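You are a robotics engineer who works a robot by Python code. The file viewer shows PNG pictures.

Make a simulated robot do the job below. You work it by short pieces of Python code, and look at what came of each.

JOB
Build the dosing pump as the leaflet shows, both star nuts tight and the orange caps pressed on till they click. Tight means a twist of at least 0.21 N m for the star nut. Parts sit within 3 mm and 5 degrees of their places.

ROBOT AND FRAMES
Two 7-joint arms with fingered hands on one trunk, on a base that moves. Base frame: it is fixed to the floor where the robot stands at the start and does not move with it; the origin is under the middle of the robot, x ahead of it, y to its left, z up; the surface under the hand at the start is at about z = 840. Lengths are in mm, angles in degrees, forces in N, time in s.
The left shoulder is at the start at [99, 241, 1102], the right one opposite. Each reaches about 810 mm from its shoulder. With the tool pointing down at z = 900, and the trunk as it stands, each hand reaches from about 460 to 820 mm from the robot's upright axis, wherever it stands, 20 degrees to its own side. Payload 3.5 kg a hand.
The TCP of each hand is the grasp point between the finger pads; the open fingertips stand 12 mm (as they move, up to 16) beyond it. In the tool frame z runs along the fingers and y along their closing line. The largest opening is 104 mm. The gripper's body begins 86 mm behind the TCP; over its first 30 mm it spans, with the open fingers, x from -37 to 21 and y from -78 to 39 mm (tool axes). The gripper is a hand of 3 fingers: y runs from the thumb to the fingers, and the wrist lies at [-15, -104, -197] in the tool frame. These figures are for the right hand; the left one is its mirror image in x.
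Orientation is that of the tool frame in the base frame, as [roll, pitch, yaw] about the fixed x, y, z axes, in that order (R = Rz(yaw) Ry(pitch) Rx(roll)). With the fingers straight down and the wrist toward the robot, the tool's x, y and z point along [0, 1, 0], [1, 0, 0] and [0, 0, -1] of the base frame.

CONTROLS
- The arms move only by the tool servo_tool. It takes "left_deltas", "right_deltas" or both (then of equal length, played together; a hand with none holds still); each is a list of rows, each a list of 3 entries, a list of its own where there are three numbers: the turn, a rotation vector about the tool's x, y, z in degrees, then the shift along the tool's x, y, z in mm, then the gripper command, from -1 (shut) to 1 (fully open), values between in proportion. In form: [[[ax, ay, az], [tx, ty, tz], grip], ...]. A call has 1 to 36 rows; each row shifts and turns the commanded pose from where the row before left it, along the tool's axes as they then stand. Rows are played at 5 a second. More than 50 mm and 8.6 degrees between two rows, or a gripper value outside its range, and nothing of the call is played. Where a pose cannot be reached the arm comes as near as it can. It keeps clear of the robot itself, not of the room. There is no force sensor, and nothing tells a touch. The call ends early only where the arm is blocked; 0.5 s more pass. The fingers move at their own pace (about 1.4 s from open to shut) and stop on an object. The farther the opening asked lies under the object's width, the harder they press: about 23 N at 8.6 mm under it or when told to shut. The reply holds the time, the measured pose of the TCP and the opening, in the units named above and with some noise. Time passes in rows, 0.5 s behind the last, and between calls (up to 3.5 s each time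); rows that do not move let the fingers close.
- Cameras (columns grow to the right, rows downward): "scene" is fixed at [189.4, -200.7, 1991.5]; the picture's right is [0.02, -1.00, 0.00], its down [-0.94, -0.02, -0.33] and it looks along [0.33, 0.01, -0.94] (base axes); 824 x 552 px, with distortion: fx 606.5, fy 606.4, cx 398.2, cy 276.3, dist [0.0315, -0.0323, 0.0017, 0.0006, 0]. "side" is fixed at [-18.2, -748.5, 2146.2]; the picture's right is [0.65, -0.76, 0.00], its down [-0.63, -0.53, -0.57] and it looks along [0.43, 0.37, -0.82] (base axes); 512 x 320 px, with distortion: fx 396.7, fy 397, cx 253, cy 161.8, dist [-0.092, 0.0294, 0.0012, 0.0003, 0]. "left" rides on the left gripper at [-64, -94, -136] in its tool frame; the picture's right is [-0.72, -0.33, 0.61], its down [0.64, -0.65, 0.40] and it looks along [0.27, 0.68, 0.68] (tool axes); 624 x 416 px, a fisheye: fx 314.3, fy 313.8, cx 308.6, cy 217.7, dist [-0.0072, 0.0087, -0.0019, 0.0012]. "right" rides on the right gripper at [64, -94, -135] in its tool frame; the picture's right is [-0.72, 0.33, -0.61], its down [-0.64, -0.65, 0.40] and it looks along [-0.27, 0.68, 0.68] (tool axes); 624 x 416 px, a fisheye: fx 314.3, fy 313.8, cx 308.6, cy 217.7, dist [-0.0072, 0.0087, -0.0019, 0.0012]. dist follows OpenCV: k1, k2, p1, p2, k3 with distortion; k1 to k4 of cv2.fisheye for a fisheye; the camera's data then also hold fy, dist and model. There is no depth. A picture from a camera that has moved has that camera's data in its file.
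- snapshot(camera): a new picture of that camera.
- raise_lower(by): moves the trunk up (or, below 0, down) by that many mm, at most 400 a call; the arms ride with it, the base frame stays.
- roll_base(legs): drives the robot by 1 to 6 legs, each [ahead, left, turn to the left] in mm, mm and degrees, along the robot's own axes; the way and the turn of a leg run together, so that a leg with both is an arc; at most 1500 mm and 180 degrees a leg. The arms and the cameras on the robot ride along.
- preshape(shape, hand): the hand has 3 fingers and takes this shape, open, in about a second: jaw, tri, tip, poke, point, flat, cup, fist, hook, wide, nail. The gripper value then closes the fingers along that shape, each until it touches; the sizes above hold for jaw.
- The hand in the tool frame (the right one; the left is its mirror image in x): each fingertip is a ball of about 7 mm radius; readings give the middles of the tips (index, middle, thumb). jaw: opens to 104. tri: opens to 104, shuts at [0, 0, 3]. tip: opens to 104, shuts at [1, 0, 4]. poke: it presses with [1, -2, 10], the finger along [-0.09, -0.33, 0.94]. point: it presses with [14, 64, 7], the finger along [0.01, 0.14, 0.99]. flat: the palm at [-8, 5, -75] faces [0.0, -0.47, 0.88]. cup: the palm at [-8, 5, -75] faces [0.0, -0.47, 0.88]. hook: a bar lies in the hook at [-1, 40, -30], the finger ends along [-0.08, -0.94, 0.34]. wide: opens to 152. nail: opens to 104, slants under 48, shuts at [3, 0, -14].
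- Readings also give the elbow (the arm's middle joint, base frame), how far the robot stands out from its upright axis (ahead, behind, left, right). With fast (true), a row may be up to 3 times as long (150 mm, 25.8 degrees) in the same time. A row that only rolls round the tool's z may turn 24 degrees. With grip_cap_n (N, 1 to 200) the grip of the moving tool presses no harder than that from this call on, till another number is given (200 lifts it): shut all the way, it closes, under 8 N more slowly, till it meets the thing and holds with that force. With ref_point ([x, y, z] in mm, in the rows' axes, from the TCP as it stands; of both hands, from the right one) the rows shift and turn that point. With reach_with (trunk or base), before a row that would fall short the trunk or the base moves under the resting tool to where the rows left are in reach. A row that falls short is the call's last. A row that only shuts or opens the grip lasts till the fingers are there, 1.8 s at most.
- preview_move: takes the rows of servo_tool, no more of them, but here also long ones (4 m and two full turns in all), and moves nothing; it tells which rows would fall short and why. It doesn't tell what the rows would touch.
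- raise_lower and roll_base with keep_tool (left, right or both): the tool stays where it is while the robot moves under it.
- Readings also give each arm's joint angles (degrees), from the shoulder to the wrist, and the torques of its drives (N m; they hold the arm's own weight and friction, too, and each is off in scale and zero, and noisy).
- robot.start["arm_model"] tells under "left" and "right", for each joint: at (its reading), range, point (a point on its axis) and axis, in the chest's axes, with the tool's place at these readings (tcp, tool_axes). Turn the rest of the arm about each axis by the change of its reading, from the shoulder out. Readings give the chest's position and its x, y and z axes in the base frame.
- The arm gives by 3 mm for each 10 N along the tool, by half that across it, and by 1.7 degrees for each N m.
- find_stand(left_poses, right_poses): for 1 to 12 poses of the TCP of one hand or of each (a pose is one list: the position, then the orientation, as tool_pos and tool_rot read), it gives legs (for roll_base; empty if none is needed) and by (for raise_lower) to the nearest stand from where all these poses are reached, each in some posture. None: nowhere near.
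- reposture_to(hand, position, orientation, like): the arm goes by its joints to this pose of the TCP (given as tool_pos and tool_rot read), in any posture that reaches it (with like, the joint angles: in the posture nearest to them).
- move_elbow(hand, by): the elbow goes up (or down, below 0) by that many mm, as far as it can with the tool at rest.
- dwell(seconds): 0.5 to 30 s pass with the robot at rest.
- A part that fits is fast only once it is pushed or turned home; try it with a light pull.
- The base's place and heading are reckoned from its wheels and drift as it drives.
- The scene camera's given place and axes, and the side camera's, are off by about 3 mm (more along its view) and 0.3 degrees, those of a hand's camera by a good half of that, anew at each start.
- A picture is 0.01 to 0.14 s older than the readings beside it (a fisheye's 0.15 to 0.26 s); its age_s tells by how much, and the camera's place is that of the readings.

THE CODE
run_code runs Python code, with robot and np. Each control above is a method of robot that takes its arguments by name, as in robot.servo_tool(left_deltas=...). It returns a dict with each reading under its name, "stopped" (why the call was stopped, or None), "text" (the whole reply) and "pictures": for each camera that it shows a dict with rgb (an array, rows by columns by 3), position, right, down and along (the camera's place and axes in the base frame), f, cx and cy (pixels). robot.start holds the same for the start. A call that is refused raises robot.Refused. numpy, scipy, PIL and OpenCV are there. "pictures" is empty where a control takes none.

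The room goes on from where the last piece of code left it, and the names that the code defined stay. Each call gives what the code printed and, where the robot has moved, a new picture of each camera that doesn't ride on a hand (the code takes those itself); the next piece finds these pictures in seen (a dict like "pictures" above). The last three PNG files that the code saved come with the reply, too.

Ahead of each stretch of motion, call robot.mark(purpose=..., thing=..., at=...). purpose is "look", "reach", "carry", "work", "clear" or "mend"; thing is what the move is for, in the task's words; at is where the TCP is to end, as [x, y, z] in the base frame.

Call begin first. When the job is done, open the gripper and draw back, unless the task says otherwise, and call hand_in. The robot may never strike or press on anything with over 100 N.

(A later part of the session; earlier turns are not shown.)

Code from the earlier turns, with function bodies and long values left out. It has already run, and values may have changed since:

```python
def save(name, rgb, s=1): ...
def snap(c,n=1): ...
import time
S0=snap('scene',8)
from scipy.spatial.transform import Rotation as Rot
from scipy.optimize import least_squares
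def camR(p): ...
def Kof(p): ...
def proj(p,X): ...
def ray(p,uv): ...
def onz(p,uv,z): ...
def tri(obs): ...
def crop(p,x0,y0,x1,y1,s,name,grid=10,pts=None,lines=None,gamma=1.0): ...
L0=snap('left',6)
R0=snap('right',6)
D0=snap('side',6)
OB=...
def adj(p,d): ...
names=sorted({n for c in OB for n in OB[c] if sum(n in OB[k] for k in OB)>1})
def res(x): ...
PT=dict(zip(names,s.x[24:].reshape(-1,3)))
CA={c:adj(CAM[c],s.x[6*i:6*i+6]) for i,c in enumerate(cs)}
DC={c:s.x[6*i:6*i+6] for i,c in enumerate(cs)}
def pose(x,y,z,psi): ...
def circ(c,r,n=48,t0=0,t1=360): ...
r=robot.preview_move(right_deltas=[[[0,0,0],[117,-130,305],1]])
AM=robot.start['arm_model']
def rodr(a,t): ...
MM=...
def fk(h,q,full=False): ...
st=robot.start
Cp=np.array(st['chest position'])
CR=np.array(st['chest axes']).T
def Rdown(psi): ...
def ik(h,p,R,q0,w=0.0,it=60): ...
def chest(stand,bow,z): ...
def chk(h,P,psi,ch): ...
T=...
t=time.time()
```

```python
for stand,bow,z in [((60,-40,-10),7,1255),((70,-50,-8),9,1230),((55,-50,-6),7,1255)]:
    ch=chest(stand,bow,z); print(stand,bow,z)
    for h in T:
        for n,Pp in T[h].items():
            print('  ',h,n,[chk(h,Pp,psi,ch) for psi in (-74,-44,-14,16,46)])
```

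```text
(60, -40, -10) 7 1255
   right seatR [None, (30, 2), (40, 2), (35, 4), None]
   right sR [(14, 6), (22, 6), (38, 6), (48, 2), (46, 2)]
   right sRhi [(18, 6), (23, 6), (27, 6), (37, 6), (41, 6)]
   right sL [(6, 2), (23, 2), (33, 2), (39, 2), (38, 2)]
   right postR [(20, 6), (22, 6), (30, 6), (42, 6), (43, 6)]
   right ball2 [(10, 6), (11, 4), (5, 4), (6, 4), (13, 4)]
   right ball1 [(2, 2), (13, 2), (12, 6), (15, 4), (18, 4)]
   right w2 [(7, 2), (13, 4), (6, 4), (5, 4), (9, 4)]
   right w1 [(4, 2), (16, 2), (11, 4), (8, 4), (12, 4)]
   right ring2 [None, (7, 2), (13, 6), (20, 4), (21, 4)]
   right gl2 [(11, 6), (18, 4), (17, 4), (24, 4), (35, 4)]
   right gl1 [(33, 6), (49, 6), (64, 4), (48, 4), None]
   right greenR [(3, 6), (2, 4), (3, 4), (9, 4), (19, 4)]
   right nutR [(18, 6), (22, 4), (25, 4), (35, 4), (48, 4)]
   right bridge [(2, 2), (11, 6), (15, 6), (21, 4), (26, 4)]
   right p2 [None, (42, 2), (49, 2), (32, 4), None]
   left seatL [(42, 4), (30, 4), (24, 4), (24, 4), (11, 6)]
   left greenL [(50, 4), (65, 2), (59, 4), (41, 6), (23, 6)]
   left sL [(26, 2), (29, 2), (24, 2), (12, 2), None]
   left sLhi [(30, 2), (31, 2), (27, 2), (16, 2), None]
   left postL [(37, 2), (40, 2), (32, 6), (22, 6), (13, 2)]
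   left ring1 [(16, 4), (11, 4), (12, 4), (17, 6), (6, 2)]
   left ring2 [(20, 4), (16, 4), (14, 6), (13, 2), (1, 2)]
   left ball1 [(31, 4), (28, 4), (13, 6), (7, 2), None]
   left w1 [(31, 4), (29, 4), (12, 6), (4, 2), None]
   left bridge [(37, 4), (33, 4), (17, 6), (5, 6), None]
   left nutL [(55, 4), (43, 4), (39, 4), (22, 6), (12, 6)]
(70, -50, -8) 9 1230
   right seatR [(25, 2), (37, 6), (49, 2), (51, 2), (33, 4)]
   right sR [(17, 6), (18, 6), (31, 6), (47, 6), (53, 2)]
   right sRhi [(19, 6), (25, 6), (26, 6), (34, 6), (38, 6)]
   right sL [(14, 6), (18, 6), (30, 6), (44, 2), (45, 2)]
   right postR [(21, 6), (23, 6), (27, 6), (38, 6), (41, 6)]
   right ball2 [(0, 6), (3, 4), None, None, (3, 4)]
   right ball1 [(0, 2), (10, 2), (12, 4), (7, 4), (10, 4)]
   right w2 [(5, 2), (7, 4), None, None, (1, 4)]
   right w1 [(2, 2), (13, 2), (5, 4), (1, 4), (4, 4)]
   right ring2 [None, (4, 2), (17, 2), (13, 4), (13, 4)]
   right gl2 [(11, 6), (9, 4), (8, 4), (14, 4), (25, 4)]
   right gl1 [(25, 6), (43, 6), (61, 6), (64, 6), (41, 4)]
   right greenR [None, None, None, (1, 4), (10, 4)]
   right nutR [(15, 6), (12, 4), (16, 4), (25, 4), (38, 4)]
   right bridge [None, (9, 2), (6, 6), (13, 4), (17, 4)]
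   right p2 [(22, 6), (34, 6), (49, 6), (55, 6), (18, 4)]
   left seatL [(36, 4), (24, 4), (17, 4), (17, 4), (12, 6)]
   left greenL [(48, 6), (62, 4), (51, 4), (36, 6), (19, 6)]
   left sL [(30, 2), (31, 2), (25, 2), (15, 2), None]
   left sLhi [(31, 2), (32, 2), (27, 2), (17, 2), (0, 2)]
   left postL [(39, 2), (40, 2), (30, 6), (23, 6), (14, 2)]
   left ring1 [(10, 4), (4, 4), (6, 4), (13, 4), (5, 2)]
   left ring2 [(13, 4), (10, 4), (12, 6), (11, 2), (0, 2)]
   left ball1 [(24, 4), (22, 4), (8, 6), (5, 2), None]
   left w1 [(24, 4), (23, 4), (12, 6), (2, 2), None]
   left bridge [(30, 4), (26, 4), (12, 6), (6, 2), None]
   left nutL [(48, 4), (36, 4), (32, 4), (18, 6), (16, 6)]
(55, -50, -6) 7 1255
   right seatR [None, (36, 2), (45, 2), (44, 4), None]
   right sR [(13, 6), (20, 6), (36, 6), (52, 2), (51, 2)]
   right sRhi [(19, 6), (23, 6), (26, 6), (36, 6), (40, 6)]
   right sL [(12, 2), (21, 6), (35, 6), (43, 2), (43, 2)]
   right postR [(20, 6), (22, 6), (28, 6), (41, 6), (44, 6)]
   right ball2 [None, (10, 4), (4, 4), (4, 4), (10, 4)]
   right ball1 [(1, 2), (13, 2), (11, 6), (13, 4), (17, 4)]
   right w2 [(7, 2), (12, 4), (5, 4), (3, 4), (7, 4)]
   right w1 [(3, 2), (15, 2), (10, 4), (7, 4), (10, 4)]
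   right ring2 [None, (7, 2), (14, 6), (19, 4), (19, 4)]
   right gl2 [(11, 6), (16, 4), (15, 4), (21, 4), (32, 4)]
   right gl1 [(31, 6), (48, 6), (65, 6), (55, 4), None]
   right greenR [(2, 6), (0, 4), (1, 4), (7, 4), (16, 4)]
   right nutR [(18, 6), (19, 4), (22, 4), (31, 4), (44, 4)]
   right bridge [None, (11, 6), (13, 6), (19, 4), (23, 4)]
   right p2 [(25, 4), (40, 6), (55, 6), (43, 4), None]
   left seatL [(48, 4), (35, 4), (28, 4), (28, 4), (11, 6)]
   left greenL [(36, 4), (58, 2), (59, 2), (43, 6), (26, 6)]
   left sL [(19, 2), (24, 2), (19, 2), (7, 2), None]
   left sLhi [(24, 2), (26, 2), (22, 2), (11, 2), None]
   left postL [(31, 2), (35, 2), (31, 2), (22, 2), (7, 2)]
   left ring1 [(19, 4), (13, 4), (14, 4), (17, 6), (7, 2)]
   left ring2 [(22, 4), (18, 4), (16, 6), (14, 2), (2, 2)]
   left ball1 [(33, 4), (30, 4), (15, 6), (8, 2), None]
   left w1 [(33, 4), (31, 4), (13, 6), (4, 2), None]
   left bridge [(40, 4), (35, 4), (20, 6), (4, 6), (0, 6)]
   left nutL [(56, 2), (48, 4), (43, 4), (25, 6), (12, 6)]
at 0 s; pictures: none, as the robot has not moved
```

```python
r=robot.preview_move(right_deltas=[[[0,0,30],[0,100,0],1]]); print(r['text'])
ST=dict(robot.start)
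LOG=[]
def upd(r,show=False):
    global ST
    ST.update({k:v for k,v in r.items() if k not in('pictures',)})
    LOG.append({k:v for k,v in r.items() if k not in('pictures','text')})
    if r.get('stopped'): print('STOPPED:',r['stopped'])
    if show: print(r['text'])
    return r
robot.mark(purpose='reach',thing='white valve seats',at=[660,-354,1100])
upd(robot.roll_base(legs=[[43,-27,-12]]),True)
upd(robot.raise_lower(by=150,keep_tool='both'),True)
```

```text
every row is in reach
right fingertips at the last pose, as now bent (base frame): [[624.0, -355.0, 1160.0], [617.0, -370.0, 1159.0], [520.0, -301.0, 1161.0]]
time: 1.6
left_tool_pos: [525.1, -42.6, 1234.6]
left_tool_rot: [180.0, 0.1, 78.2]
left_width: 103.9
left_shape: jaw
left_fingertips: [[-5.7, 58.1, 2.5], [10.8, 59.3, 4.0], [-0.1, -58.7, 1.3]]
left_joint angles: [134.0, 20.9, -62.7, 90.2, 84.1, -115.2, 66.7]
left_joint torques: [11.96, 0.05, 2.71, -1.83, -0.26, 0.5, 0.11]
left_elbow: [443.6, 216.2, 1262.9]
right_tool_pos: [432.7, -452.0, 1163.9]
right_tool_rot: [-180.0, 0.0, 78.2]
right_width: 103.6
right_shape: jaw
right_fingertips: [[6.2, 57.7, 2.7], [-10.9, 59.7, 3.6], [0.0, -58.7, 1.9]]
right_joint angles: [109.1, 59.1, -41.1, 108.2, 81.4, -115.2, 40.6]
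right_joint torques: [9.71, -1.4, 3.29, -0.45, -0.29, 0.2, 0.02]
right_elbow: [199.9, -566.3, 1142.5]
trunk travel left (down, up): [-200.0, 554.0]
robot x, y, heading: [42.2, -29.2, -11.9]
stands out: [553.0, 240.0, 398.0, 566.0]
chest position: [118.3, -46.6, 1106.8]
chest axes: [[0.9541, -0.2017, -0.2211], [0.2068, 0.9784, -0.0003], [0.2164, -0.0455, 0.9752]]
time: 4.3
left_tool_pos: [525.8, -43.7, 1233.8]
left_tool_rot: [180.0, 0.1, 78.2]
left_width: 103.9
left_shape: jaw
left_fingertips: [[-5.7, 58.1, 2.5], [10.8, 59.3, 4.0], [-0.1, -58.7, 1.3]]
left_joint angles: [110.8, 28.5, -73.4, 107.1, 73.6, -100.9, 74.3]
left_joint torques: [13.35, 0.07, 3.91, -1.32, -0.28, 0.47, 0.1]
left_elbow: [426.8, 254.2, 1335.6]
right_tool_pos: [433.3, -451.8, 1163.1]
right_tool_rot: [-180.0, 0.0, 78.2]
right_width: 103.6
right_shape: jaw
right_fingertips: [[6.2, 57.7, 2.7], [-10.9, 59.7, 3.6], [0.0, -58.7, 1.9]]
right_joint angles: [80.8, 69.4, -50.7, 118.1, 71.2, -88.8, 42.9]
right_joint torques: [9.3, 1.87, 4.61, 0.02, -0.27, 0.26, 0.05]
right_elbow: [110.2, -571.3, 1238.6]
trunk travel left (down, up): [-350.0, 404.0]
robot x, y, heading: [42.3, -29.3, -11.9]
stands out: [553.0, 240.0, 426.0, 588.0]
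chest position: [73.6, -37.7, 1253.8]
chest axes: [[0.9742, -0.2062, -0.092], [0.207, 0.9783, 0.0], [0.09, -0.019, 0.9958]]
at 4 s; pictures: scene, side
```

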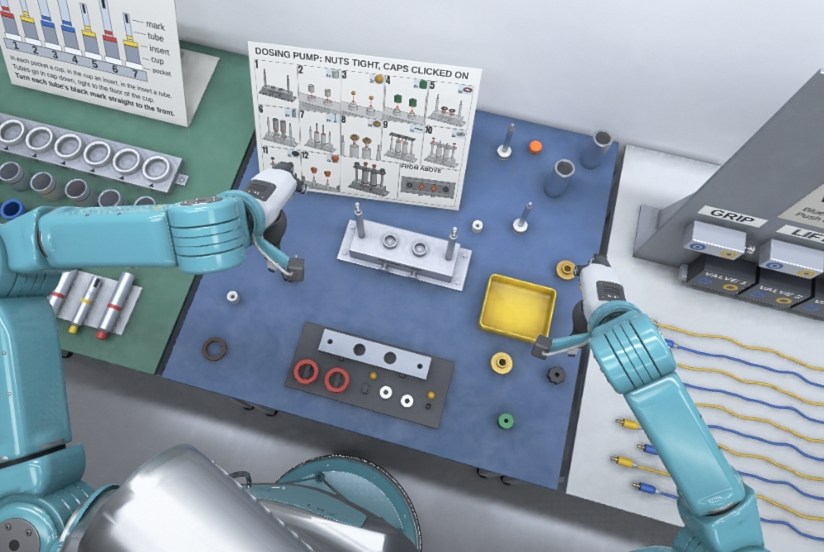

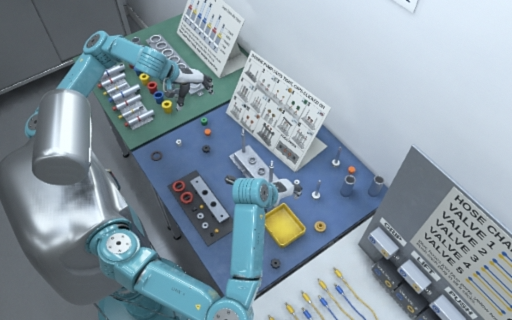

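```python
L1=snap('left',4); R1=snap('right',4); S1=snap('scene',4); D1=snap('side',4)
for h,p in (('left',L1),('right',R1)):
    Rt=Rot.from_euler('xyz',ST[h+'_tool_rot'],degrees=True).as_matrix()
    print(h,Rt.T@(p['position']-np.array(ST[h+'_tool_pos'])), (camR(p)@Rt).round(4).tolist())
for h,p in (('left',L0),('right',R0)):
    Rt=Rot.from_euler('xyz',robot.start[h+'_tool_rot'],degrees=True).as_matrix()
    print(h,Rt.T@(p['position']-np.array(robot.start[h+'_tool_pos'])), (camR(p)@Rt).round(4).tolist())
A=np.array([PT[n] for n in names])
crop(L1,0,0,624,416,2.2,'a.png',grid=50,pts=proj(L1,A))
crop(R1,0,0,624,416,2.2,'b.png',grid=50,pts=proj(R1,A))
```

```text
left [ -64.11  -94.02 -134.39] [[-0.7177, -0.3286, 0.6139], [0.6432, -0.6506, 0.4038], [0.2667, 0.6847, 0.6783]]
right [  64.59  -93.79 -135.1 ] [[-0.7191, 0.3249, -0.6143], [-0.64, -0.6541, 0.4033], [-0.2708, 0.6831, 0.6782]]
left [ -63.66  -94.5  -135.71] [[-0.7213, -0.3261, 0.611], [0.6391, -0.6535, 0.4056], [0.267, 0.6831, 0.6798]]
right [  64.8  -92.3 -134.8] [[-0.7185, 0.3262, -0.6143], [-0.6413, -0.6527, 0.4035], [-0.2693, 0.6838, 0.6781]]
at 4 s; pictures: a.png, b.png
```

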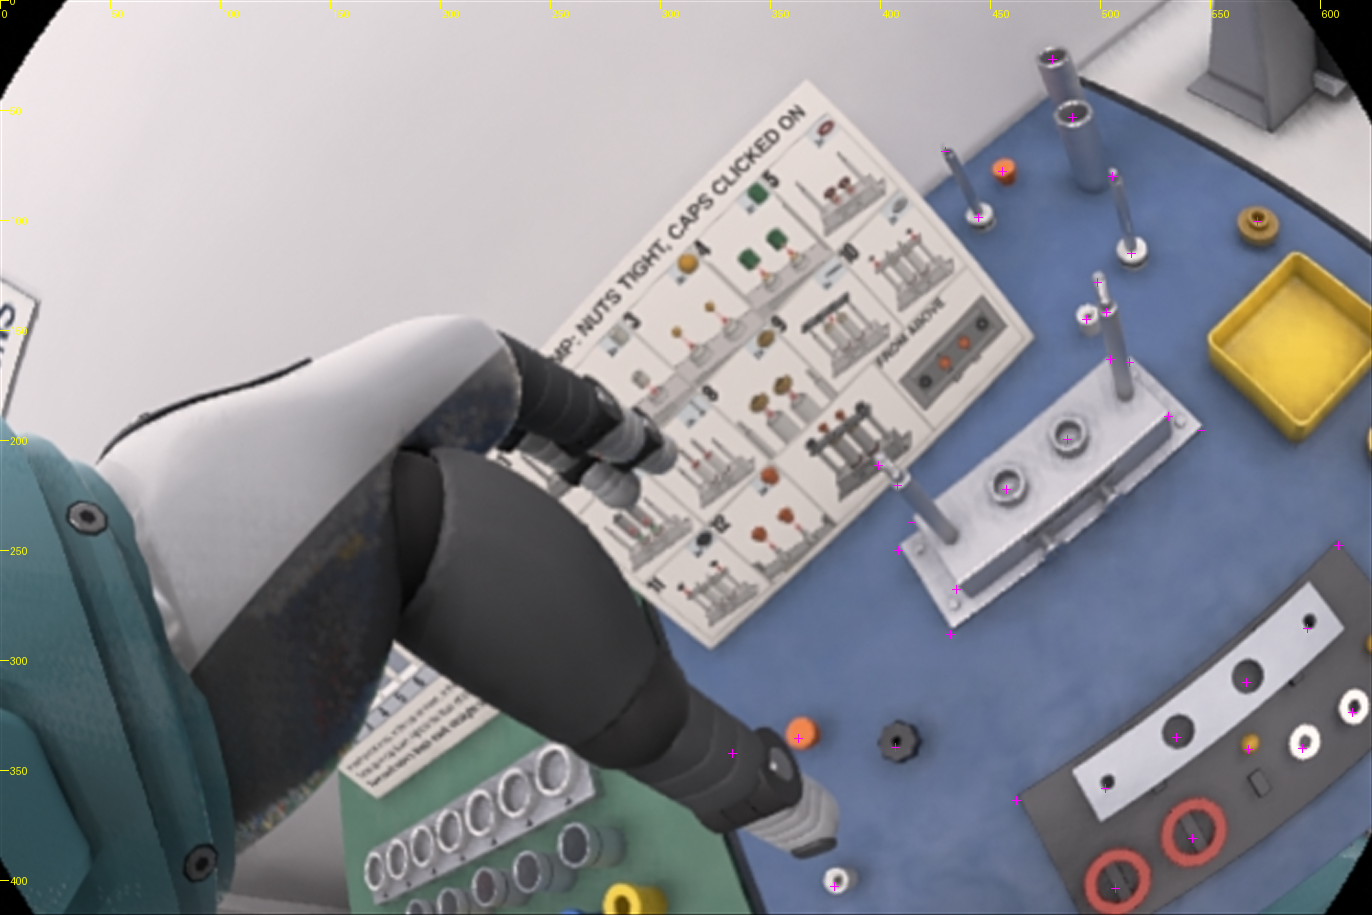

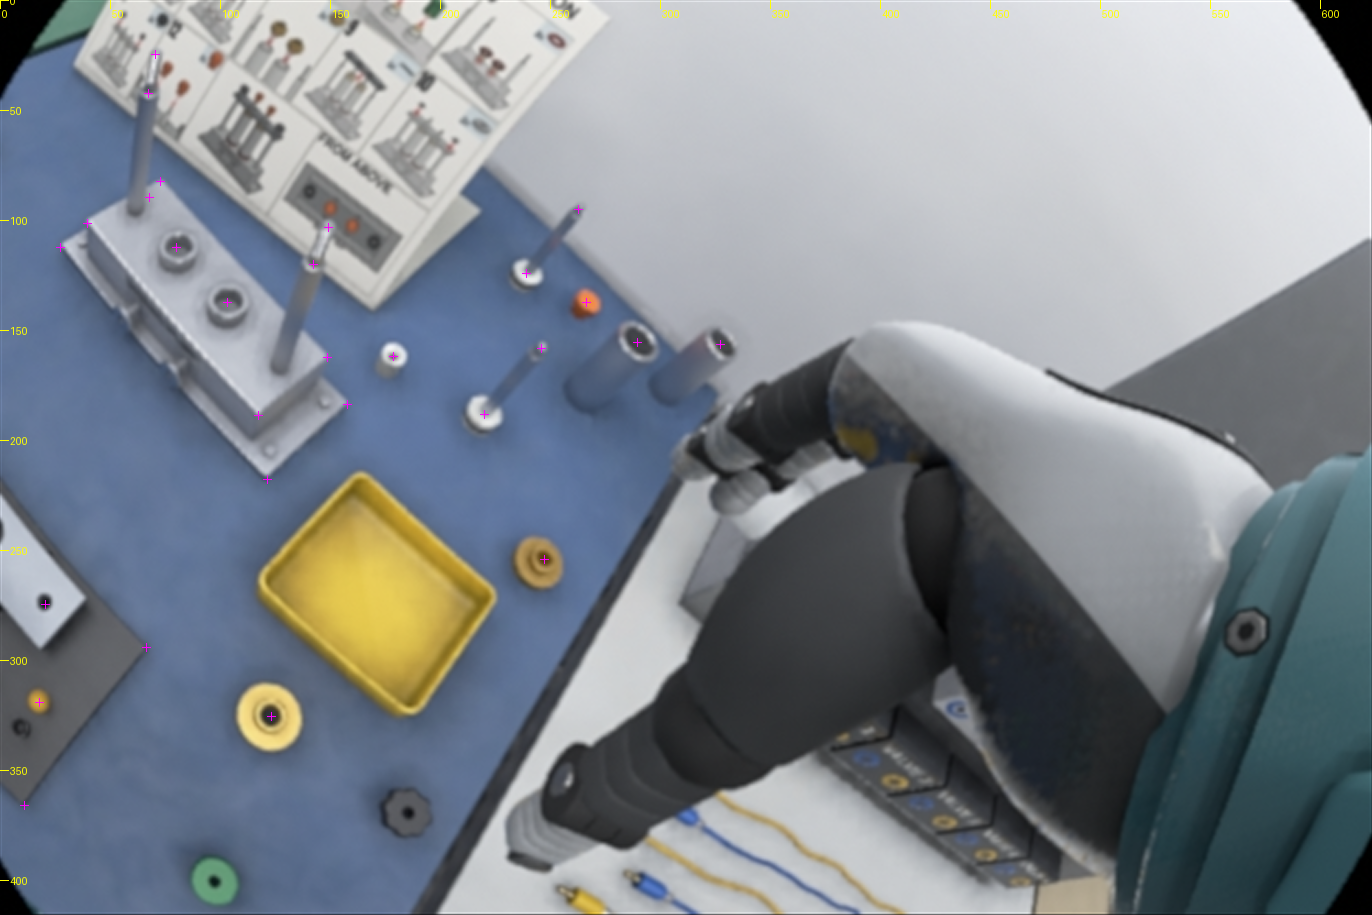

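```python
from scipy.ndimage import map_coordinates, gaussian_filter
def Rtool(rot): return Rot.from_euler('xyz',rot,degrees=True).as_matrix()
MN={'left':(np.array([-64,-94.2,-135.5]),camR(dict(right=[-0.7195,-0.3273,0.6125],down=[0.641,-0.652,0.4047],along=[0.2668,0.684,0.679]))),
    'right':(np.array([64.3,-93.8,-135.]),camR(dict(right=[-0.7188,0.3255,-0.6143],down=[-0.6407,-0.6534,0.4034],along=[-0.27,0.6835,0.678])))}
MD={'left':np.zeros(6),'right':np.zeros(6)}     # mount corrections
SD={0:np.zeros(3),1:np.zeros(3)}                # stand drift (dx,dy,dyaw about (600,-200))
STAND=1
PIV=np.array([600.,-200,0])
def o2w(p,R,sd):
    Rz=Rot.from_euler('z',sd[2],degrees=True).as_matrix()
    return PIV+Rz@(np.array(p,float)-PIV)+np.array([sd[0],sd[1],0]), Rz@R
def mount(h,md=None):
    md=MD[h] if md is None else md
    t,Rc=MN[h]; return t+md[:3], Rot.from_rotvec(np.radians(md[3:])).as_matrix().T@Rc
def toolW(v,sd=None,dv=None):
    p,R=o2w(v['tp'],Rtool(v['tr']),SD[v['stand']] if sd is None else sd)
    dv=v.get('dv') if dv is None else dv
    if dv is not None: p=p+dv[:3]; R=Rot.from_rotvec(np.radians(dv[3:])).as_matrix()@R
    return p,R
def camW(v,md=None,sd=None,dv=None):
    p,R=toolW(v,sd,dv); t,Rc=mount(v['hand'],md); q=dict(v['pic'])
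    q['position']=p+R@t; q['right'],q['down'],q['along']=Rc@R.T; return q
def camT(v):
    t,Rc=mount(v['hand']); q=dict(v['pic']); q['position']=t; q['right'],q['down'],q['along']=Rc; return q
V={}
def mkview(name,h,pic,st,stand): V[name]=dict(hand=h,pic=pic,tp=np.array(st[h+'_tool_pos']),tr=np.array(st[h+'_tool_rot']),stand=stand,tips=np.array(st[h+'_fingertips']),obs={}); return V[name]
mkview('L0','left',L0,robot.start,0); mkview('R0','right',R0,robot.start,0); mkview('L1','left',L1,ST,1); mkview('R1','right',R1,ST,1)
V['L0']['obs']=dict(OB['L']); V['R0']['obs']=dict(OB['R'])
def chan(p,ch):
    a=p['rgb'].astype(np.float32)
    w={'y':(.33,.34,.33),'r':(1,0,-1),'g':(-.3,1,-.7),'red':(1,-.5,-.5),'R':(1,0,0),'G':(0,1,0)}[ch]
    return a@np.array(w,np.float32)
def fitcirc(p,c,r,pol=0,ch='y',t0=0,t1=360,win=2.5,fixr=False,n=60,it=3,minstr=3,U=None,excl=None):
    """horizontal circle at height c[2]; pol +1: inside brighter; returns centre, radius, rms px, points"""
    I=chan(p,ch); c=np.array(c,float); t=np.radians(np.linspace(t0,t1,n,endpoint=(t1-t0)%360!=0))
    if excl:
        for a,b in excl: t=t[~(((np.degrees(t)-a)%360)<(b-a))]
    e=np.stack([np.cos(t),np.sin(t),0*t],1); et=np.stack([-np.sin(t),np.cos(t),0*t],1)
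    for k in range(it):
        X=c+r*e; u=proj(p,X); tg=proj(p,X+0.05*et)-u; tg/=np.linalg.norm(tg,axis=1,keepdims=True)
        nr=np.stack([tg[:,1],-tg[:,0]],1); nr*=np.sign(((proj(p,X+0.05*e)-u)*nr).sum(1))[:,None]
        w_=win if k==0 else max(1.5,win*0.6)
        s=np.arange(-w_-1,w_+1.01,0.1); Q=u[:,None]+s[None,:,None]*nr[:,None]
        pr=map_coordinates(I,[Q[...,1],Q[...,0]],order=3,mode='nearest')
        g=-gaussian_filter(pr,(0,4),order=(0,1),mode='nearest')*10
        g=np.abs(g) if pol==0 else g*pol
        g=g[:,10:-10]; ss=s[10:-10]; j=g.argmax(1); st_=g.max(1)
        ok=(j>0)&(j<len(ss)-1)&(st_>minstr)&(u[:,0]>2)&(u[:,1]>2)&(u[:,0]<I.shape[1]-3)&(u[:,1]<I.shape[0]-3)
        if ok.sum()<8: return None
        m=u+ss[j][:,None]*nr; wt=np.sqrt(np.minimum(st_/np.median(st_[ok]),1).clip(0))
        def f(x):
            rr=r if fixr else x[2]
            return (((proj(p,np.array([x[0],x[1],c[2]])+rr*e)-m)*nr).sum(1)*wt)[ok]
        so=least_squares(f,[c[0],c[1]]+([] if fixr else [r]),loss='cauchy',f_scale=0.3)
        c[:2]=so.x[:2]
        if not fixr: r=so.x[2]
    return dict(c=c,r=r,rms=float(np.sqrt(np.median(so.fun**2))),m=m[ok],n=int(ok.sum()),uv=proj(p,c)[0])
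PT['greenR']=np.array([307.5,-394.4,865.]); PT['nutR']=np.array([393.4,-493.9,862.5])
CM=dict(b1=(4.6,-1,'y'),b2=(11,-1,'y'),b3=(11,-1,'y'),b4=(4.6,-1,'y'),ring1=(22.5,1,'red'),ring2=(22.5,1,'red'),w1=(11.5,1,'y'),w2=(11.5,1,'y'),ball1=(6.5,1,'r'),ball2=(6.5,1,'r'),
 seatL=(10,1,'y'),seatR=(10,1,'y'),greenL=(13,1,'G'),greenR=(13,1,'G'),capL=(13,1,'R'),capR=(13,1,'R'),nutL=(4,-1,'y'),nutR=(4,-1,'y'),gl1=(5.5,-1,'R'),gl2=(5.5,-1,'R'),sL=(11,-1,'y'),sR=(11,-1,'y'),bar1=(15.5,-1,'y'),bar2=(15.5,-1,'y'),p1d=(14.5,1,'y'),p2d=(14.5,1,'y'))
def autoobs(p,keys,win=3):
    o={}
    for n in keys:
        r,pol,ch=CM[n]; u=proj(p,PT[n])[0]
        if not(4<u[0]<p['rgb'].shape[1]-4 and 4<u[1]<p['rgb'].shape[0]-4): continue
        f=fitcirc(p,PT[n],r,pol,ch,win=win,it=4)
        if f: o[n]=f
    return o
for nm,p in (('S',CA['S']),('L0',CA['L']),('R0',CA['R']),('L1',camW(V['L1'])),('R1',camW(V['R1']))):
    o=autoobs(p,CM,win=3.5 if nm=='L1' else 2)
    print(nm); 
    for n,f in o.items(): print('   ',n,(f['uv']-proj(p,PT[n])[0]).round(2),round(f['r'],2),round(f['rms'],2),f['n'])
```

```text
S
    b1 [-0.1   0.07] 4.74 0.06 60
    b2 [-0.01  0.18] 11.42 0.1 60
    b3 [-0.07  0.09] 11.54 0.09 60
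    b4 [0.02 0.02] 4.62 0.06 60
    ring1 [0.01 0.09] 23.08 0.1 60
    ring2 [-0.06 -0.1 ] 22.97 0.09 60
    w1 [ 0.01 -0.01] 11.36 0.08 60
    w2 [-0.06  0.06] 11.31 0.1 60
    ball1 [-0.12  0.16] 5.68 0.01 60
    ball2 [-0.13  0.06] 5.82 0.0 60
    seatL [-0.1  -0.16] 10.16 0.01 60
    seatR [0.05 0.01] 10.29 0.09 60
    greenL [-0.2   0.04] 13.41 0.09 60
    greenR [-0.09 -0.2 ] 13.28 0.1 60
    capL [-0.1 -0. ] 12.78 0.08 60
    capR [ 0.03 -0.16] 12.79 0.09 60
    nutL [-0.1   0.13] 3.39 0.06 60
    gl1 [-0.04  0.02] 6.47 0.08 60
    gl2 [ 0.08 -0.05] 6.41 0.02 60
    sL [ 0.24 -0.27] 10.76 0.09 60
    sR [ 0.26 -0.13] 10.61 0.08 60
    bar1 [ 0.09 -0.01] 15.1 0.11 60
    bar2 [-0.07 -0.31] 14.87 0.1 60
    p1d [-0.14  0.09] 14.82 0.09 55
    p2d [-0.19  0.09] 14.51 0.09 56
L0
    b1 [ 0.14 -0.04] 4.76 0.01 60
    b2 [0.03 0.04] 11.39 0.01 60
    b3 [0.04 0.01] 11.29 0.01 60
    ring1 [-0.07 -0.13] 23.01 0.01 60
    ring2 [-0.1  -0.14] 23.01 0.1 60
    ball1 [-0.    0.03] 6.0 0.08 60
    seatL [-0.15 -0.21] 10.19 0.1 60
    seatR [-0.04  0.05] 10.36 0.1 60
    greenL [-0.3   0.13] 13.21 0.16 60
    capL [-0.3   0.12] 12.93 0.1 60
    capR [-0.14  0.02] 13.27 0.1 60
    nutL [ 0.08 -0.14] 3.46 0.11 60
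    sL [-0.31  0.  ] 10.25 0.09 60
    sR [-0.14 -0.15] 10.22 0.1 60
    bar1 [-0.04  0.14] 14.34 0.1 60
    p1d [0.07 0.08] 14.76 0.19 59
    p2d [0.04 0.07] 14.4 0.21 60
R0
    b1 [-0.04  0.09] 4.26 0.09 60
    b2 [0.05 0.09] 11.13 0.09 60
    b3 [-0.13  0.19] 11.25 0.09 60
    b4 [-0.08  0.17] 4.57 0.02 60
    w1 [-0.1   0.12] 11.45 0.01 60
    w2 [-0.17  0.11] 11.44 0.01 60
    ball1 [-0.02  0.15] 5.81 0.09 60
    ball2 [-0.23 -0.1 ] 5.79 0.01 60
    seatR [0.08 0.1 ] 10.39 0.1 60
    greenL [-0.23 -0.25] 14.27 0.17 58
    capL [ 0.23 -0.07] 13.11 0.1 60
    capR [-2.36 -1.59] 9.44 0.17 46
    nutL [0.1  0.05] 3.12 0.03 60
    gl2 [-0.1  -0.03] 6.19 0.09 60
    sL [0.33 0.08] 10.03 0.1 60
    sR [0.37 0.24] 10.02 0.1 60
    bar1 [0.62 0.25] 14.8 0.11 29
    p1d [ 0.42 -0.31] 14.59 0.1 60
    p2d [ 0.01 -0.13] 15.06 0.11 57
L1
    b1 [ 1.22 -3.07] 4.81 0.06 60
    b2 [ 0.98 -3.26] 11.55 0.09 60
    b3 [ 0.91 -3.29] 11.61 0.09 60
    b4 [ 1.25 -3.94] 4.76 0.02 60
    ring1 [ 1.17 -3.15] 23.03 0.1 49
    ring2 [ 0.98 -3.25] 23.07 0.09 60
    w1 [ 1.38 -3.59] 11.31 0.1 60
    w2 [ 1.15 -3.46] 11.32 0.1 50
    ball1 [ 1.12 -3.24] 5.79 0.0 60
    seatL [ 0.86 -2.63] 10.23 0.06 60
    seatR [ 0.21 -2.94] 10.41 0.11 60
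    greenL [-7.62  0.81] 26.86 0.15 11
    capL [ 0.54 -2.58] 13.14 0.1 60
    capR [-0.22 -2.54] 13.27 0.16 60
    nutL [ 0.77 -2.81] 3.54 0.1 60
    gl1 [-0.5   0.36] -3.05 0.1 58
    sL [ 1.5  -0.94] 15.12 0.2 53
    sR [ 1.09 -0.51] 15.39 0.25 56
    bar1 [-0.25 -2.53] 14.62 0.1 60
    bar2 [-0.69 -2.13] 14.36 0.1 60
    p1d [-0.03 -2.43] 14.82 0.11 57
    p2d [-0.11 -2.79] 15.0 0.12 60
R1
    b4 [-0.73 -1.12] 4.48 0.02 60
    ball2 [-0.55 -0.76] 6.0 0.09 60
    seatR [ 0.28 -0.86] 10.62 0.1 60
    greenR [-0.84 -0.94] 13.2 0.09 60
    capR [ 0.85 -1.2 ] 13.56 0.14 60
    nutR [-1.43 -0.77] 3.58 0.01 60
    gl1 [-0.05 -0.72] 5.87 0.1 60
    gl2 [-0.59 -0.62] 6.25 0.01 60
    sL [ 0.62 -0.91] 10.01 0.09 60
    sR [ 0.34 -0.9 ] 10.06 0.1 60
    bar1 [ 0.45 -0.8 ] 13.91 0.11 60
    bar2 [ 0.89 -0.78] 13.72 0.17 60
    p1d [ 0.36 -1.  ] 15.47 0.18 60
    p2d [-0.08 -1.12] 15.1 0.11 56
at 4 s; pictures: none, as the robot has not moved
```

```python
FIX={'S':dict(pic=S0,obs=dict(OB['S']),d=DC['S'].copy()),'D':dict(pic=D0,obs=dict(OB['D']),d=DC['D'].copy())}
def good(n,f): return abs(f['r']-CM[n][0])<1.3 and f['n']>=45 and f['rms']<0.2
for n,f in autoobs(CA['S'],CM,2).items():
    if good(n,f): FIX['S']['obs'][n]=tuple(f['uv'])
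FIX['S']['obs']['nutR']=tuple(fitcirc(adj(S1,DC['S']),PT['nutR'],3.5,-1)['uv'])
FIX['D']['obs']['nutR']=(275.2,262.6)
for nm,p in (('L0',CA['L']),('R0',CA['R']),('L1',camW(V['L1'])),('R1',camW(V['R1']))):
    for n,f in autoobs(p,CM,3.5 if nm=='L1' else 2).items():
        if good(n,f) and not (nm=='R0' and n in('greenL','bar1','capR','p1d')): V[nm]['obs'][n]=tuple(f['uv'])
from scipy.sparse import lil_matrix
def BA(verbose=True,sv=(0.25,0.04),extra=None):
    vs=[k for k in V if V[k]['obs']]; sts=sorted({V[k]['stand'] for k in vs}-{0})
    cnt={}
    for o in [V[k]['obs'] for k in vs]+[FIX[k]['obs'] for k in FIX]:
        for n in o: cnt[n]=cnt.get(n,0)+1
    nm=[n for n in cnt if cnt[n]>1]; ni={n:i for i,n in enumerate(nm)}
    x0=np.r_[FIX['S']['d'],FIX['D']['d'],MD['left'],MD['right'],np.ravel([SD[s] for s in sts]),np.ravel([V[k].get('dv',np.zeros(6)) if V[k].get('dv') is not None else np.zeros(6) for k in vs]),np.ravel([PT[n] for n in nm])]
    o_s=24; o_v=o_s+3*len(sts); o_p=o_v+6*len(vs)
    blocks=[]
    for i,k in enumerate('SD'):
        ns=[n for n in FIX[k]['obs'] if n in ni]; blocks.append(('f',k,i,[ni[n] for n in ns],np.array([FIX[k]['obs'][n] for n in ns]),ns))
    for i,k in enumerate(vs):
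        ns=[n for n in V[k]['obs'] if n in ni]; blocks.append(('v',k,i,[ni[n] for n in ns],np.array([V[k]['obs'][n] for n in ns]).reshape(-1,2),ns))
    def camof(x,b):
        if b[0]=='f': return adj(FIX[b[1]]['pic'],x[6*b[2]:6*b[2]+6])
        v=V[b[1]]; md=x[12:18] if v['hand']=='left' else x[18:24]
        sd=np.zeros(3) if v['stand']==0 else x[o_s+3*sts.index(v['stand']):][:3]
        return camW(v,md,sd,x[o_v+6*b[2]:][:6])
    sig=np.r_[np.tile([3,3,5,.3,.3,.3],2),np.tile([1.5,1.5,1.5,.25,.25,.25],2),np.tile([8,8,1.],len(sts)),np.tile([sv[0]]*3+[sv[1]]*3,len(vs))]
    def f(x):
        X=x[o_p:].reshape(-1,3)
        return np.concatenate([((proj(camof(x,b),X[b[3]])-b[4])/0.2).ravel() for b in blocks if len(b[3])]+[x[:o_p]/sig])
    M=len(f(x0)); Sp=lil_matrix((M,len(x0)),dtype=int); r0=0
    for b in blocks:
        n=2*len(b[3])
        if b[0]=='f': Sp[r0:r0+n,6*b[2]:6*b[2]+6]=1
        else:
            v=V[b[1]]; a=12 if v['hand']=='left' else 18; Sp[r0:r0+n,a:a+6]=1; Sp[r0:r0+n,o_v+6*b[2]:o_v+6*b[2]+6]=1
            if v['stand']: a=o_s+3*sts.index(v['stand']); Sp[r0:r0+n,a:a+3]=1
        for j,i in enumerate(b[3]): Sp[r0+2*j:r0+2*j+2,o_p+3*i:o_p+3*i+3]=1
        r0+=n
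    for i in range(o_p): Sp[r0+i,i]=1
    from scipy.optimize._numdiff import approx_derivative, group_columns
    Sp=Sp.tocsr(); gr=group_columns(Sp); x=x0.copy()
    for it in range(12):
        r=f(x); J=approx_derivative(f,x,method='2-point',abs_step=1e-4,sparsity=(Sp,gr)).toarray()
        w=np.ones(M); w[:r0]=1/np.sqrt(1+(r[:r0]/1.5)**2) if it>1 else 1
        H=(J*w[:,None]**2).T@J; dx=-np.linalg.solve(H+1e-9*np.eye(len(x)),(J*w[:,None]**2).T@r); x+=dx
        if it>3 and np.abs(dx).max()<0.01: break
    sdv=np.sqrt(np.diag(np.linalg.inv(H+1e-9*np.eye(len(x)))))
    FIX['S']['d']=x[:6];FIX['D']['d']=x[6:12];MD['left']=x[12:18];MD['right']=x[18:24]
    for i,s_ in enumerate(sts): SD[s_]=x[o_s+3*i:][:3]
    for i,k in enumerate(vs): V[k]['dv']=x[o_v+6*i:][:6]
    for n in nm: PT[n]=x[o_p+3*ni[n]:][:3]
    if verbose:
        print('S',x[:6],'D',x[6:12]); print('ML',x[12:18],'+-',sdv[12:18]); print('MR',x[18:24],'+-',sdv[18:24]); print('SD',{s_:SD[s_] for s_ in sts})
        for b in blocks:
            if not len(b[3]): continue
            e=proj(camof(x,b),x[o_p:].reshape(-1,3)[b[3]])-b[4]; en=np.linalg.norm(e,axis=1)
            if verbose==2 and b[0]=='v' and b[2]<len(vs)-4: continue
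            print(b[1],len(en),'rms',round(float(np.sqrt((en**2).mean())),2),V[b[1]]['dv'] if b[0]=='v' else '',[(b[5][j],round(float(en[j]),1)) for j in np.where(en>0.6)[0]])
BA()
for n in ['sL','sR','pLs','pRs','pLt','pRt','seatL','seatR','ball1','ball2','greenL','greenR','ring1','ring2','w1','w2','b1','b4','gl1','gl2','nutL','nutR','capL','capR','bar1','bar2','p1d','p2d','k_nl','k_nr','k_fr','k_fl','m1','m3','m4','brown']: print(n,PT[n])
```

```text
S [-1.76  1.07 -1.52 -0.08  0.29  0.07] D [-2.8  -0.91  3.93 -0.06  0.12 -0.04]
ML [ 1.28 -1.19  0.78 -0.08  0.23 -0.13] +- [1.22 1.11 1.07 0.12 0.12 0.12]
MR [-2.49  1.67 -0.89 -0.13 -0.04 -0.31] +- [1.12 1.1  1.1  0.13 0.12 0.11]
SD {1: array([-1.14,  0.8 , -0.07])}
S 44 rms 0.17  []
D 26 rms 0.2  [('c_nr', 0.7)]
L0 33 rms 0.16 [ 0.03 -0.21  0.17 -0.08 -0.03  0.  ] []
R0 33 rms 0.21 [-0.02  0.17  0.23  0.05 -0.02  0.01] [('p1t', 0.8)]
L1 18 rms 0.07 [-0.01  0.25 -0.19  0.08  0.01 -0.  ] []
R1 12 rms 0.12 [ 0.01 -0.25 -0.21 -0.04  0.04 -0.01] []
sL [ 640.36 -179.52  903.95]
sR [ 625.48 -237.6   904.01]
pLs [ 654.77 -122.8  1000.01]
pRs [ 610.25 -293.25 1001.55]
pLt [ 655.64 -122.93 1029.88]
pRt [ 611.44 -293.1  1030.91]
seatL [535.3  125.82 861.83]
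seatR [ 694.91 -356.37  862.48]
ball1 [ 385.68 -153.3   854.98]
ball2 [ 351.1  -261.25  855.93]
greenL [684.23 127.95 863.55]
greenR [ 306.14 -396.52  867.11]
ring1 [390.59 -27.44 859.67]
ring2 [375.57 -85.44 859.73]
w1 [ 354.54 -177.64  858.92]
w2 [ 339.43 -217.1   859.09]
b1 [446.86 -69.75 866.21]
b4 [ 402.59 -239.99  867.31]
gl1 [ 602.81 -530.61  865.41]
gl2 [ 412.78 -394.15  867.75]
nutL [585.56  18.03 862.22]
nutR [ 391.95 -495.38  862.57]
capL [650.69  73.64 860.94]
capR [ 880.46 -484.68  862.66]
bar1 [ 787.34 -520.07  935.27]
bar2 [ 856.04 -600.77  935.93]
p1d [ 870.7  -418.26  857.13]
p2d [ 697.72 -443.62  858.01]
k_nl [ 626.17 -100.41  888.83]
k_nr [ 573.7  -300.43  890.43]
k_fr [ 640.42 -317.41  891.62]
k_fl [ 692.67 -117.16  890.7 ]
m1 [490.7  -18.28 845.71]
m3 [ 291.87 -275.23  848.59]
m4 [ 415.37 -306.56  852.05]
brown [433.77 152.98 845.15]
at 4 s; pictures: none, as the robot has not moved
```

```python
import inspect
GROUPS=[('seatL','seatR'),('greenL','greenR'),('capL','capR'),('nutL','nutR'),('gl1','gl2'),('b1','b2'),('b2','b3'),('b3','b4'),('ring1','ring2'),('ball1','ball2'),('w1','w2'),('sL','sR'),('pLs','pRs'),('pLt','pRt'),('bar1','bar2'),('p1d','p2d'),('k_nl','k_nr'),('k_fl','k_fr'),('k_nl','k_fl'),('c_nl','c_nr'),('c_fl','c_fr'),('c_nl','c_fl')]
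from scipy.optimize._numdiff import approx_derivative, group_columns
def BA(verbose=True,sv=(0.25,0.06)):
    vs=[k for k in V if V[k]['obs']]; sts=sorted({V[k]['stand'] for k in vs}-{0})
    cnt={}
    for o in [V[k]['obs'] for k in vs]+[FIX[k]['obs'] for k in FIX]:
        for n in o: cnt[n]=cnt.get(n,0)+1
    nm=[n for n in cnt if cnt[n]>1]; ni={n:i for i,n in enumerate(nm)}
    G=np.array([(ni[a],ni[b]) for a,b in GROUPS if a in ni and b in ni])
    x0=np.r_[FIX['S']['d'],FIX['D']['d'],MD['left'],MD['right'],np.ravel([SD[s] for s in sts]),np.ravel([V[k]['dv'] if V[k].get('dv') is not None else np.zeros(6) for k in vs]),np.ravel([PT[n] for n in nm])]
    o_s=24; o_v=o_s+3*len(sts); o_p=o_v+6*len(vs)
    blocks=[]
    for i,k in enumerate('SD'):
        ns=[n for n in FIX[k]['obs'] if n in ni]; blocks.append(('f',k,i,[ni[n] for n in ns],np.array([FIX[k]['obs'][n] for n in ns]),ns))
    for i,k in enumerate(vs):
        ns=[n for n in V[k]['obs'] if n in ni]; blocks.append(('v',k,i,[ni[n] for n in ns],np.array([V[k]['obs'][n] for n in ns]).reshape(-1,2),ns))
    def camof(x,b):
        if b[0]=='f': return adj(FIX[b[1]]['pic'],x[6*b[2]:6*b[2]+6])
        v=V[b[1]]; md=x[12:18] if v['hand']=='left' else x[18:24]
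        sd=np.zeros(3) if v['stand']==0 else x[o_s+3*sts.index(v['stand']):][:3]
        return camW(v,md,sd,x[o_v+6*b[2]:][:6])
    sig=np.r_[np.tile([3,3,5,.3,.3,.3],2),np.tile([1.5,1.5,1.5,.25,.25,.25],2),np.tile([10,10,1.5],len(sts)),np.tile([sv[0]]*3+[sv[1]]*3,len(vs))]
    def f(x):
        X=x[o_p:].reshape(-1,3)
        return np.concatenate([((proj(camof(x,b),X[b[3]])-b[4])/0.2).ravel() for b in blocks if len(b[3])]+[x[:o_p]/sig,(X[G[:,0],2]-X[G[:,1],2])/0.15])
    M=len(f(x0)); Sp=lil_matrix((M,len(x0)),dtype=int); r0=0
    for b in blocks:
        n=2*len(b[3])
        if b[0]=='f': Sp[r0:r0+n,6*b[2]:6*b[2]+6]=1
        else:
            v=V[b[1]]; a=12 if v['hand']=='left' else 18; Sp[r0:r0+n,a:a+6]=1; Sp[r0:r0+n,o_v+6*b[2]:o_v+6*b[2]+6]=1
            if v['stand']: a=o_s+3*sts.index(v['stand']); Sp[r0:r0+n,a:a+3]=1
        for j,i in enumerate(b[3]): Sp[r0+2*j:r0+2*j+2,o_p+3*i:o_p+3*i+3]=1
        r0+=n
    for i in range(o_p): Sp[r0+i,i]=1
    for i,(a,b) in enumerate(G): Sp[r0+o_p+i,o_p+3*a+2]=1; Sp[r0+o_p+i,o_p+3*b+2]=1
    Sp=Sp.tocsr(); gr=group_columns(Sp); x=x0.copy()
    for it in range(12):
        r=f(x); J=approx_derivative(f,x,method='2-point',abs_step=1e-4,sparsity=(Sp,gr)).toarray()
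        w=np.ones(M); w[:r0]=1/np.sqrt(1+(r[:r0]/1.5)**2) if it>1 else 1
        H=(J*w[:,None]**2).T@J; dx=-np.linalg.solve(H+1e-9*np.eye(len(x)),(J*w[:,None]**2).T@r); x+=dx
        if it>3 and np.abs(dx).max()<0.01: break
    sdv=np.sqrt(np.diag(np.linalg.inv(H+1e-9*np.eye(len(x)))))
    FIX['S']['d']=x[:6];FIX['D']['d']=x[6:12];MD['left']=x[12:18];MD['right']=x[18:24]
    for i,s_ in enumerate(sts): SD[s_]=x[o_s+3*i:][:3]
    for i,k in enumerate(vs): V[k]['dv']=x[o_v+6*i:][:6]
    for n in nm: PT[n]=x[o_p+3*ni[n]:][:3]
    if verbose:
        print('ML',x[12:18],'+-',sdv[12:18]); print('MR',x[18:24],'+-',sdv[18:24]); print('SD',{s_:SD[s_] for s_ in sts})
        for b in blocks:
            if not len(b[3]): continue
            e=proj(camof(x,b),x[o_p:].reshape(-1,3)[b[3]])-b[4]; en=np.linalg.norm(e,axis=1)
            if verbose==2 and (b[0]=='f' or b[2]<len(vs)-4): continue
            print(b[1],len(en),'rms',round(float(np.sqrt((en**2).mean())),2),V[b[1]]['dv'] if b[0]=='v' else '',[(b[5][j],round(float(en[j]),1)) for j in np.where(en>0.6)[0]])
BA()
def CS(p=None): return adj(p or S0,FIX['S']['d'])
def CD(p=None): return adj(p or D0,FIX['D']['d'])
for n in ['sL','sR','pLs','pRs','pLt','seatL','seatR','ball1','greenL','ring1','w1','b1','gl1','nutL','capL','bar1','p1d','k_nl','c_nl','m1','m3','brown']: print(n,PT[n])
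LF=[tri([(CS(),(260.4,184.4)),(camW(V['L0']),(374,214)),(camW(V['R0']),(107.5,59.5))]),tri([(CS(),(458.4,210)),(camW(V['L0']),(527.7,101)),(CD(),(295,171))]),
 tri([(CS(),(480.8,68.8)),(camW(V['R0']),(365.5,94)),(camW(V['L1']),(366.5,36.5))]),tri([(CS(),(247.6,41)),(camW(V['L0']),(278.5,103.5))])]
for a in LF: print(a)
print('tray',[tri([(CS(S1),a),(CD(),b)])[0] for a,b in [((489,274),(283,203)),((557,288),(305,228))]], onz(CS(),[(479,327),(549,344)],868))
```

```text
ML [ 1.26 -1.24  0.52 -0.07  0.09 -0.04] +- [1.22 1.11 1.06 0.11 0.11 0.11]
MR [-2.18  1.84 -0.74 -0.06 -0.08 -0.21] +- [1.1  1.1  1.1  0.12 0.1  0.11]
SD {1: array([-1.16,  0.87, -0.05])}
S 44 rms 0.16  []
D 26 rms 0.2  [('c_nr', 0.7)]
L0 33 rms 0.17 [ 0.03 -0.11  0.16 -0.11 -0.05  0.01] []
R0 33 rms 0.25 [-0.01  0.08  0.24  0.07 -0.04  0.02] [('pRs', 0.8), ('p1t', 0.9)]
L1 18 rms 0.07 [-0.03  0.16 -0.18  0.11  0.02 -0.01] []
R1 12 rms 0.13 [ 0.03 -0.15 -0.22 -0.06  0.07 -0.01] []
sL [ 641.   -178.43  904.21]
sR [ 626.08 -236.51  904.2 ]
pLs [ 655.19 -121.91 1000.6 ]
pRs [ 611.1  -292.7  1000.61]
pLt [ 655.63 -122.01 1030.75]
seatL [536.02 127.07 862.51]
seatR [ 695.56 -355.2   862.5 ]
ball1 [ 386.34 -152.04  855.24]
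greenL [684.58 128.9  865.16]
ring1 [391.26 -26.23 860.14]
w1 [ 355.19 -176.38  859.  ]
b1 [447.5  -68.53 866.64]
gl1 [ 603.04 -529.28  865.93]
nutL [586.2   19.23 863.02]
capL [651.14  74.69 862.32]
bar1 [ 787.87 -519.06  935.09]
p1d [ 871.23 -417.07  857.37]
k_nl [625.78 -99.32 890.78]
c_nl [622.41 -70.49 847.78]
m1 [491.33 -17.07 846.47]
m3 [ 292.5  -273.95  848.16]
brown [434.44 154.11 846.13]
(array([783.99,  95.33, 850.31]), array([ 0.58,  0.39, -0.78, -0.02, -0.07,  0.06]))
(array([ 734.58, -318.64,  848.98]), array([-0.07, -0.44,  0.17,  0.01, -0.34,  0.48]))
(array([ 884.5 , -336.2 , 1105.54]), array([ 0.4 , -0.01, -0.6 , -0.2 , -0.04, -0.33]))
(array([ 939.31,   79.73, 1101.8 ]), array([ 0.08,  0.02, -0.08,  0.04]))
tray [array([ 587.7 , -374.96,  865.48]), array([ 553.15, -500.44,  886.4 ])] [[ 479.39 -351.94  868.  ]
 [ 448.86 -482.82  868.  ]]
at 4 s; pictures: none, as the robot has not moved
```

```python
ZT=842.3
PSI0=np.degrees(np.arctan2(-(PT['pLs']-PT['pRs'])[0],(PT['pLs']-PT['pRs'])[1])); print('pump heading',PSI0)
def uvec(psi): return np.array([np.cos(np.radians(psi)),np.sin(np.radians(psi)),0])
def seg(a,b,ra,rb,n):
    t=np.linspace(0,1,n)[:,None]; return np.c_[np.array(a)*(1-t)+np.array(b)*t, ra*(1-t)+rb*t]
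def handsph(h,w):
    S=[]; k=w/104
    for x in (6,-11):
        a=(x,w/2+7,3.5); b=(x*1.2,w/2+7+9-6*k,-20); c=(x*1.4,31+33*k,-45); d=(x*1.5,20+8*k,-88)
        S+=[seg(a,b,7.2,8,3),seg(b,c,8,10,3),seg(c,d,10,12,4)]
    S+=[seg((0,-w/2-8,3),(0,-22-34*k,-24),7.5,10,3),seg((0,-22-34*k,-24),(0,-33-20*k,-58),10,15,3),seg((0,-33-20*k,-58),(-3,-45,-110),15,27,4)]
    S+=[seg((-8,12,-105),(-12,-50,-135),28,32,4),seg((-15,-70,-152),(-15,-104,-197),44,52,3),seg((68,-103,-144),(68,-103,-144),25,25,1),seg((60,-100,-155),(10,-85,-170),12,12,4)]
    S=np.vstack(S)
    if h=='left': S[:,0]*=-1
    return S
ENV={}
def cyl(n,c,r,z0,z1): ENV[n]=('c',np.array(c[:2],float),r,z0,z1)
def box(n,c,R,hs): ENV[n]=('b',np.array(c,float),np.array(R),np.array(hs,float))
Rz_=lambda a: Rot.from_euler('z',a,degrees=True).as_matrix()
PC=(PT['pLs']+PT['pRs'])/2
box('table',(600,-200,ZT-20),Rz_(-16),(330,1500,20)); box('block',(PC[0],PC[1],866),Rz_(PSI0),(35,104,24.5))
for n in ('pLs','pRs'): cyl(n,PT[n],7,890,1000.6); cyl(n+'t',PT[n],4,1000,1032)
for n in ('sL','sR'): cyl(n,PT[n],14.5,890,904.2)
a,b,c_,d=[x[0] for x in LF]; ey=(a-b+d-c_); ey/=np.linalg.norm(ey); ez=(d-a+c_-b); ez-=ey*(ez@ey); ez/=np.linalg.norm(ez)
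box('leaflet',(a+b+c_+d)/4,np.c_[np.cross(ey,ez),ey,ez],(3,210,156)); box('leafback',(905,-128,900),Rz_(-7),(60,210,60))
box('tray',(517,-427,856),Rz_(-14),(57,70,14)); box('wall',(1000,-200,1300),Rz_(-16),(0.1,1500,600)); ENV['wall'][1][:2]=np.array([925,-262])+uvec(-16)[:2]*90
for n,r in dict(seatL=10,seatR=10,greenL=13,greenR=13,capL=13,capR=13,nutL=16,nutR=16,gl1=21,gl2=21,bar1=19,bar2=19,ring1=23,ring2=23,w1=11,w2=11,brown=23).items(): cyl(n,PT[n],r,ZT,PT[n][2])
for n in ('ball1','ball2'): cyl(n,PT[n],6,ZT,861.3)
for n in ('p1','p2'): cyl(n+'d',PT[n+'d'],14.5,ZT,857.4); cyl(n,PT[n+'d'],5,857,956)
box('bridge',((PT['b1']+PT['b4'])/2*[1,1,0]+[0,0,856]),Rz_(PSI0),(21,103,10.6))
def sdf(e,X):
    if e[0]=='c':
        q=np.stack([np.linalg.norm(X[:,:2]-e[1],axis=1)-e[2],np.abs(X[:,2]-(e[3]+e[4])/2)-(e[4]-e[3])/2],1)
    else: q=np.abs((X-e[1])@e[2])-e[3]
    return np.linalg.norm(np.maximum(q,0),axis=1)+np.minimum(q.max(1),0)
def clear(h,p,R,w,skip=(),held=None):
    S=handsph(h,w)
    if held is not None: S=np.vstack([S,held])
    X=S[:,:3]@R.T+p; out=[]
    for n,e in ENV.items():
        if n in skip: continue
        d=sdf(e,X)-S[:,3]; out.append((round(float(d.min()),1),n,int(d.argmin())))
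    return sorted(out)
for psi in (-14,10,20,30,40,50): print(psi,clear('right',np.r_[PT['seatR'][:2],862],Rdown(psi),42,('seatR','table'))[:2], chk('right',np.r_[PT['seatR'][:2],862],psi,(np.array(ST['chest position']),np.array(ST['chest axes']).T)))
for psi in (-44,-30,-14): print(psi,clear('left',np.r_[PT['seatL'][:2],862],Rdown(psi),42,('seatL','table'))[:2])
for psi in (-44,-30,-14,0,16): print(psi,clear('right',np.r_[PT['sR'][:2],914],Rdown(psi),34,('sR',))[:2],clear('left',np.r_[PT['sL'][:2],914],Rdown(psi),34,('sL',))[:2])
```

```text
pump heading -14.474930164049852
-14 [(-12.3, 'pRst', 39), (-2.9, 'pRs', 37)] (9, 4)
10 [(0.3, 'pRs', 37), (2.8, 'pRst', 37)] None
20 [(17.2, 'leaflet', 4), (17.4, 'pRs', 37)] None
30 [(15.9, 'leaflet', 0), (35.6, 'pRs', 37)] None
40 [(16.0, 'leaflet', 0), (33.4, 'p2', 34)] None
50 [(15.7, 'leaflet', 14), (25.8, 'p2', 34)] None
-44 [(51.9, 'brown', 20), (62.0, 'nutL', 4)]
-30 [(48.5, 'brown', 20), (65.7, 'nutL', 4)]
-14 [(47.2, 'brown', 20), (71.0, 'capL', 4)]
-44 [(12.8, 'block', 0), (13.8, 'pRst', 30)] [(5.9, 'pLst', 32), (12.8, 'block', 0)]
-30 [(12.8, 'block', 0), (16.2, 'pRst', 30)] [(12.8, 'block', 0), (13.2, 'pLst', 32)]
-14 [(12.8, 'block', 0), (16.1, 'pRst', 31)] [(12.8, 'block', 0), (16.4, 'pLst', 31)]
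0 [(12.8, 'block', 0), (13.6, 'pRst', 32)] [(12.8, 'block', 0), (16.6, 'pLst', 30)]
16 [(5.2, 'pRst', 32), (12.8, 'block', 0)] [(12.8, 'block', 0), (13.8, 'pLst', 30)]
at 4 s; pictures: none, as the robot has not moved
```

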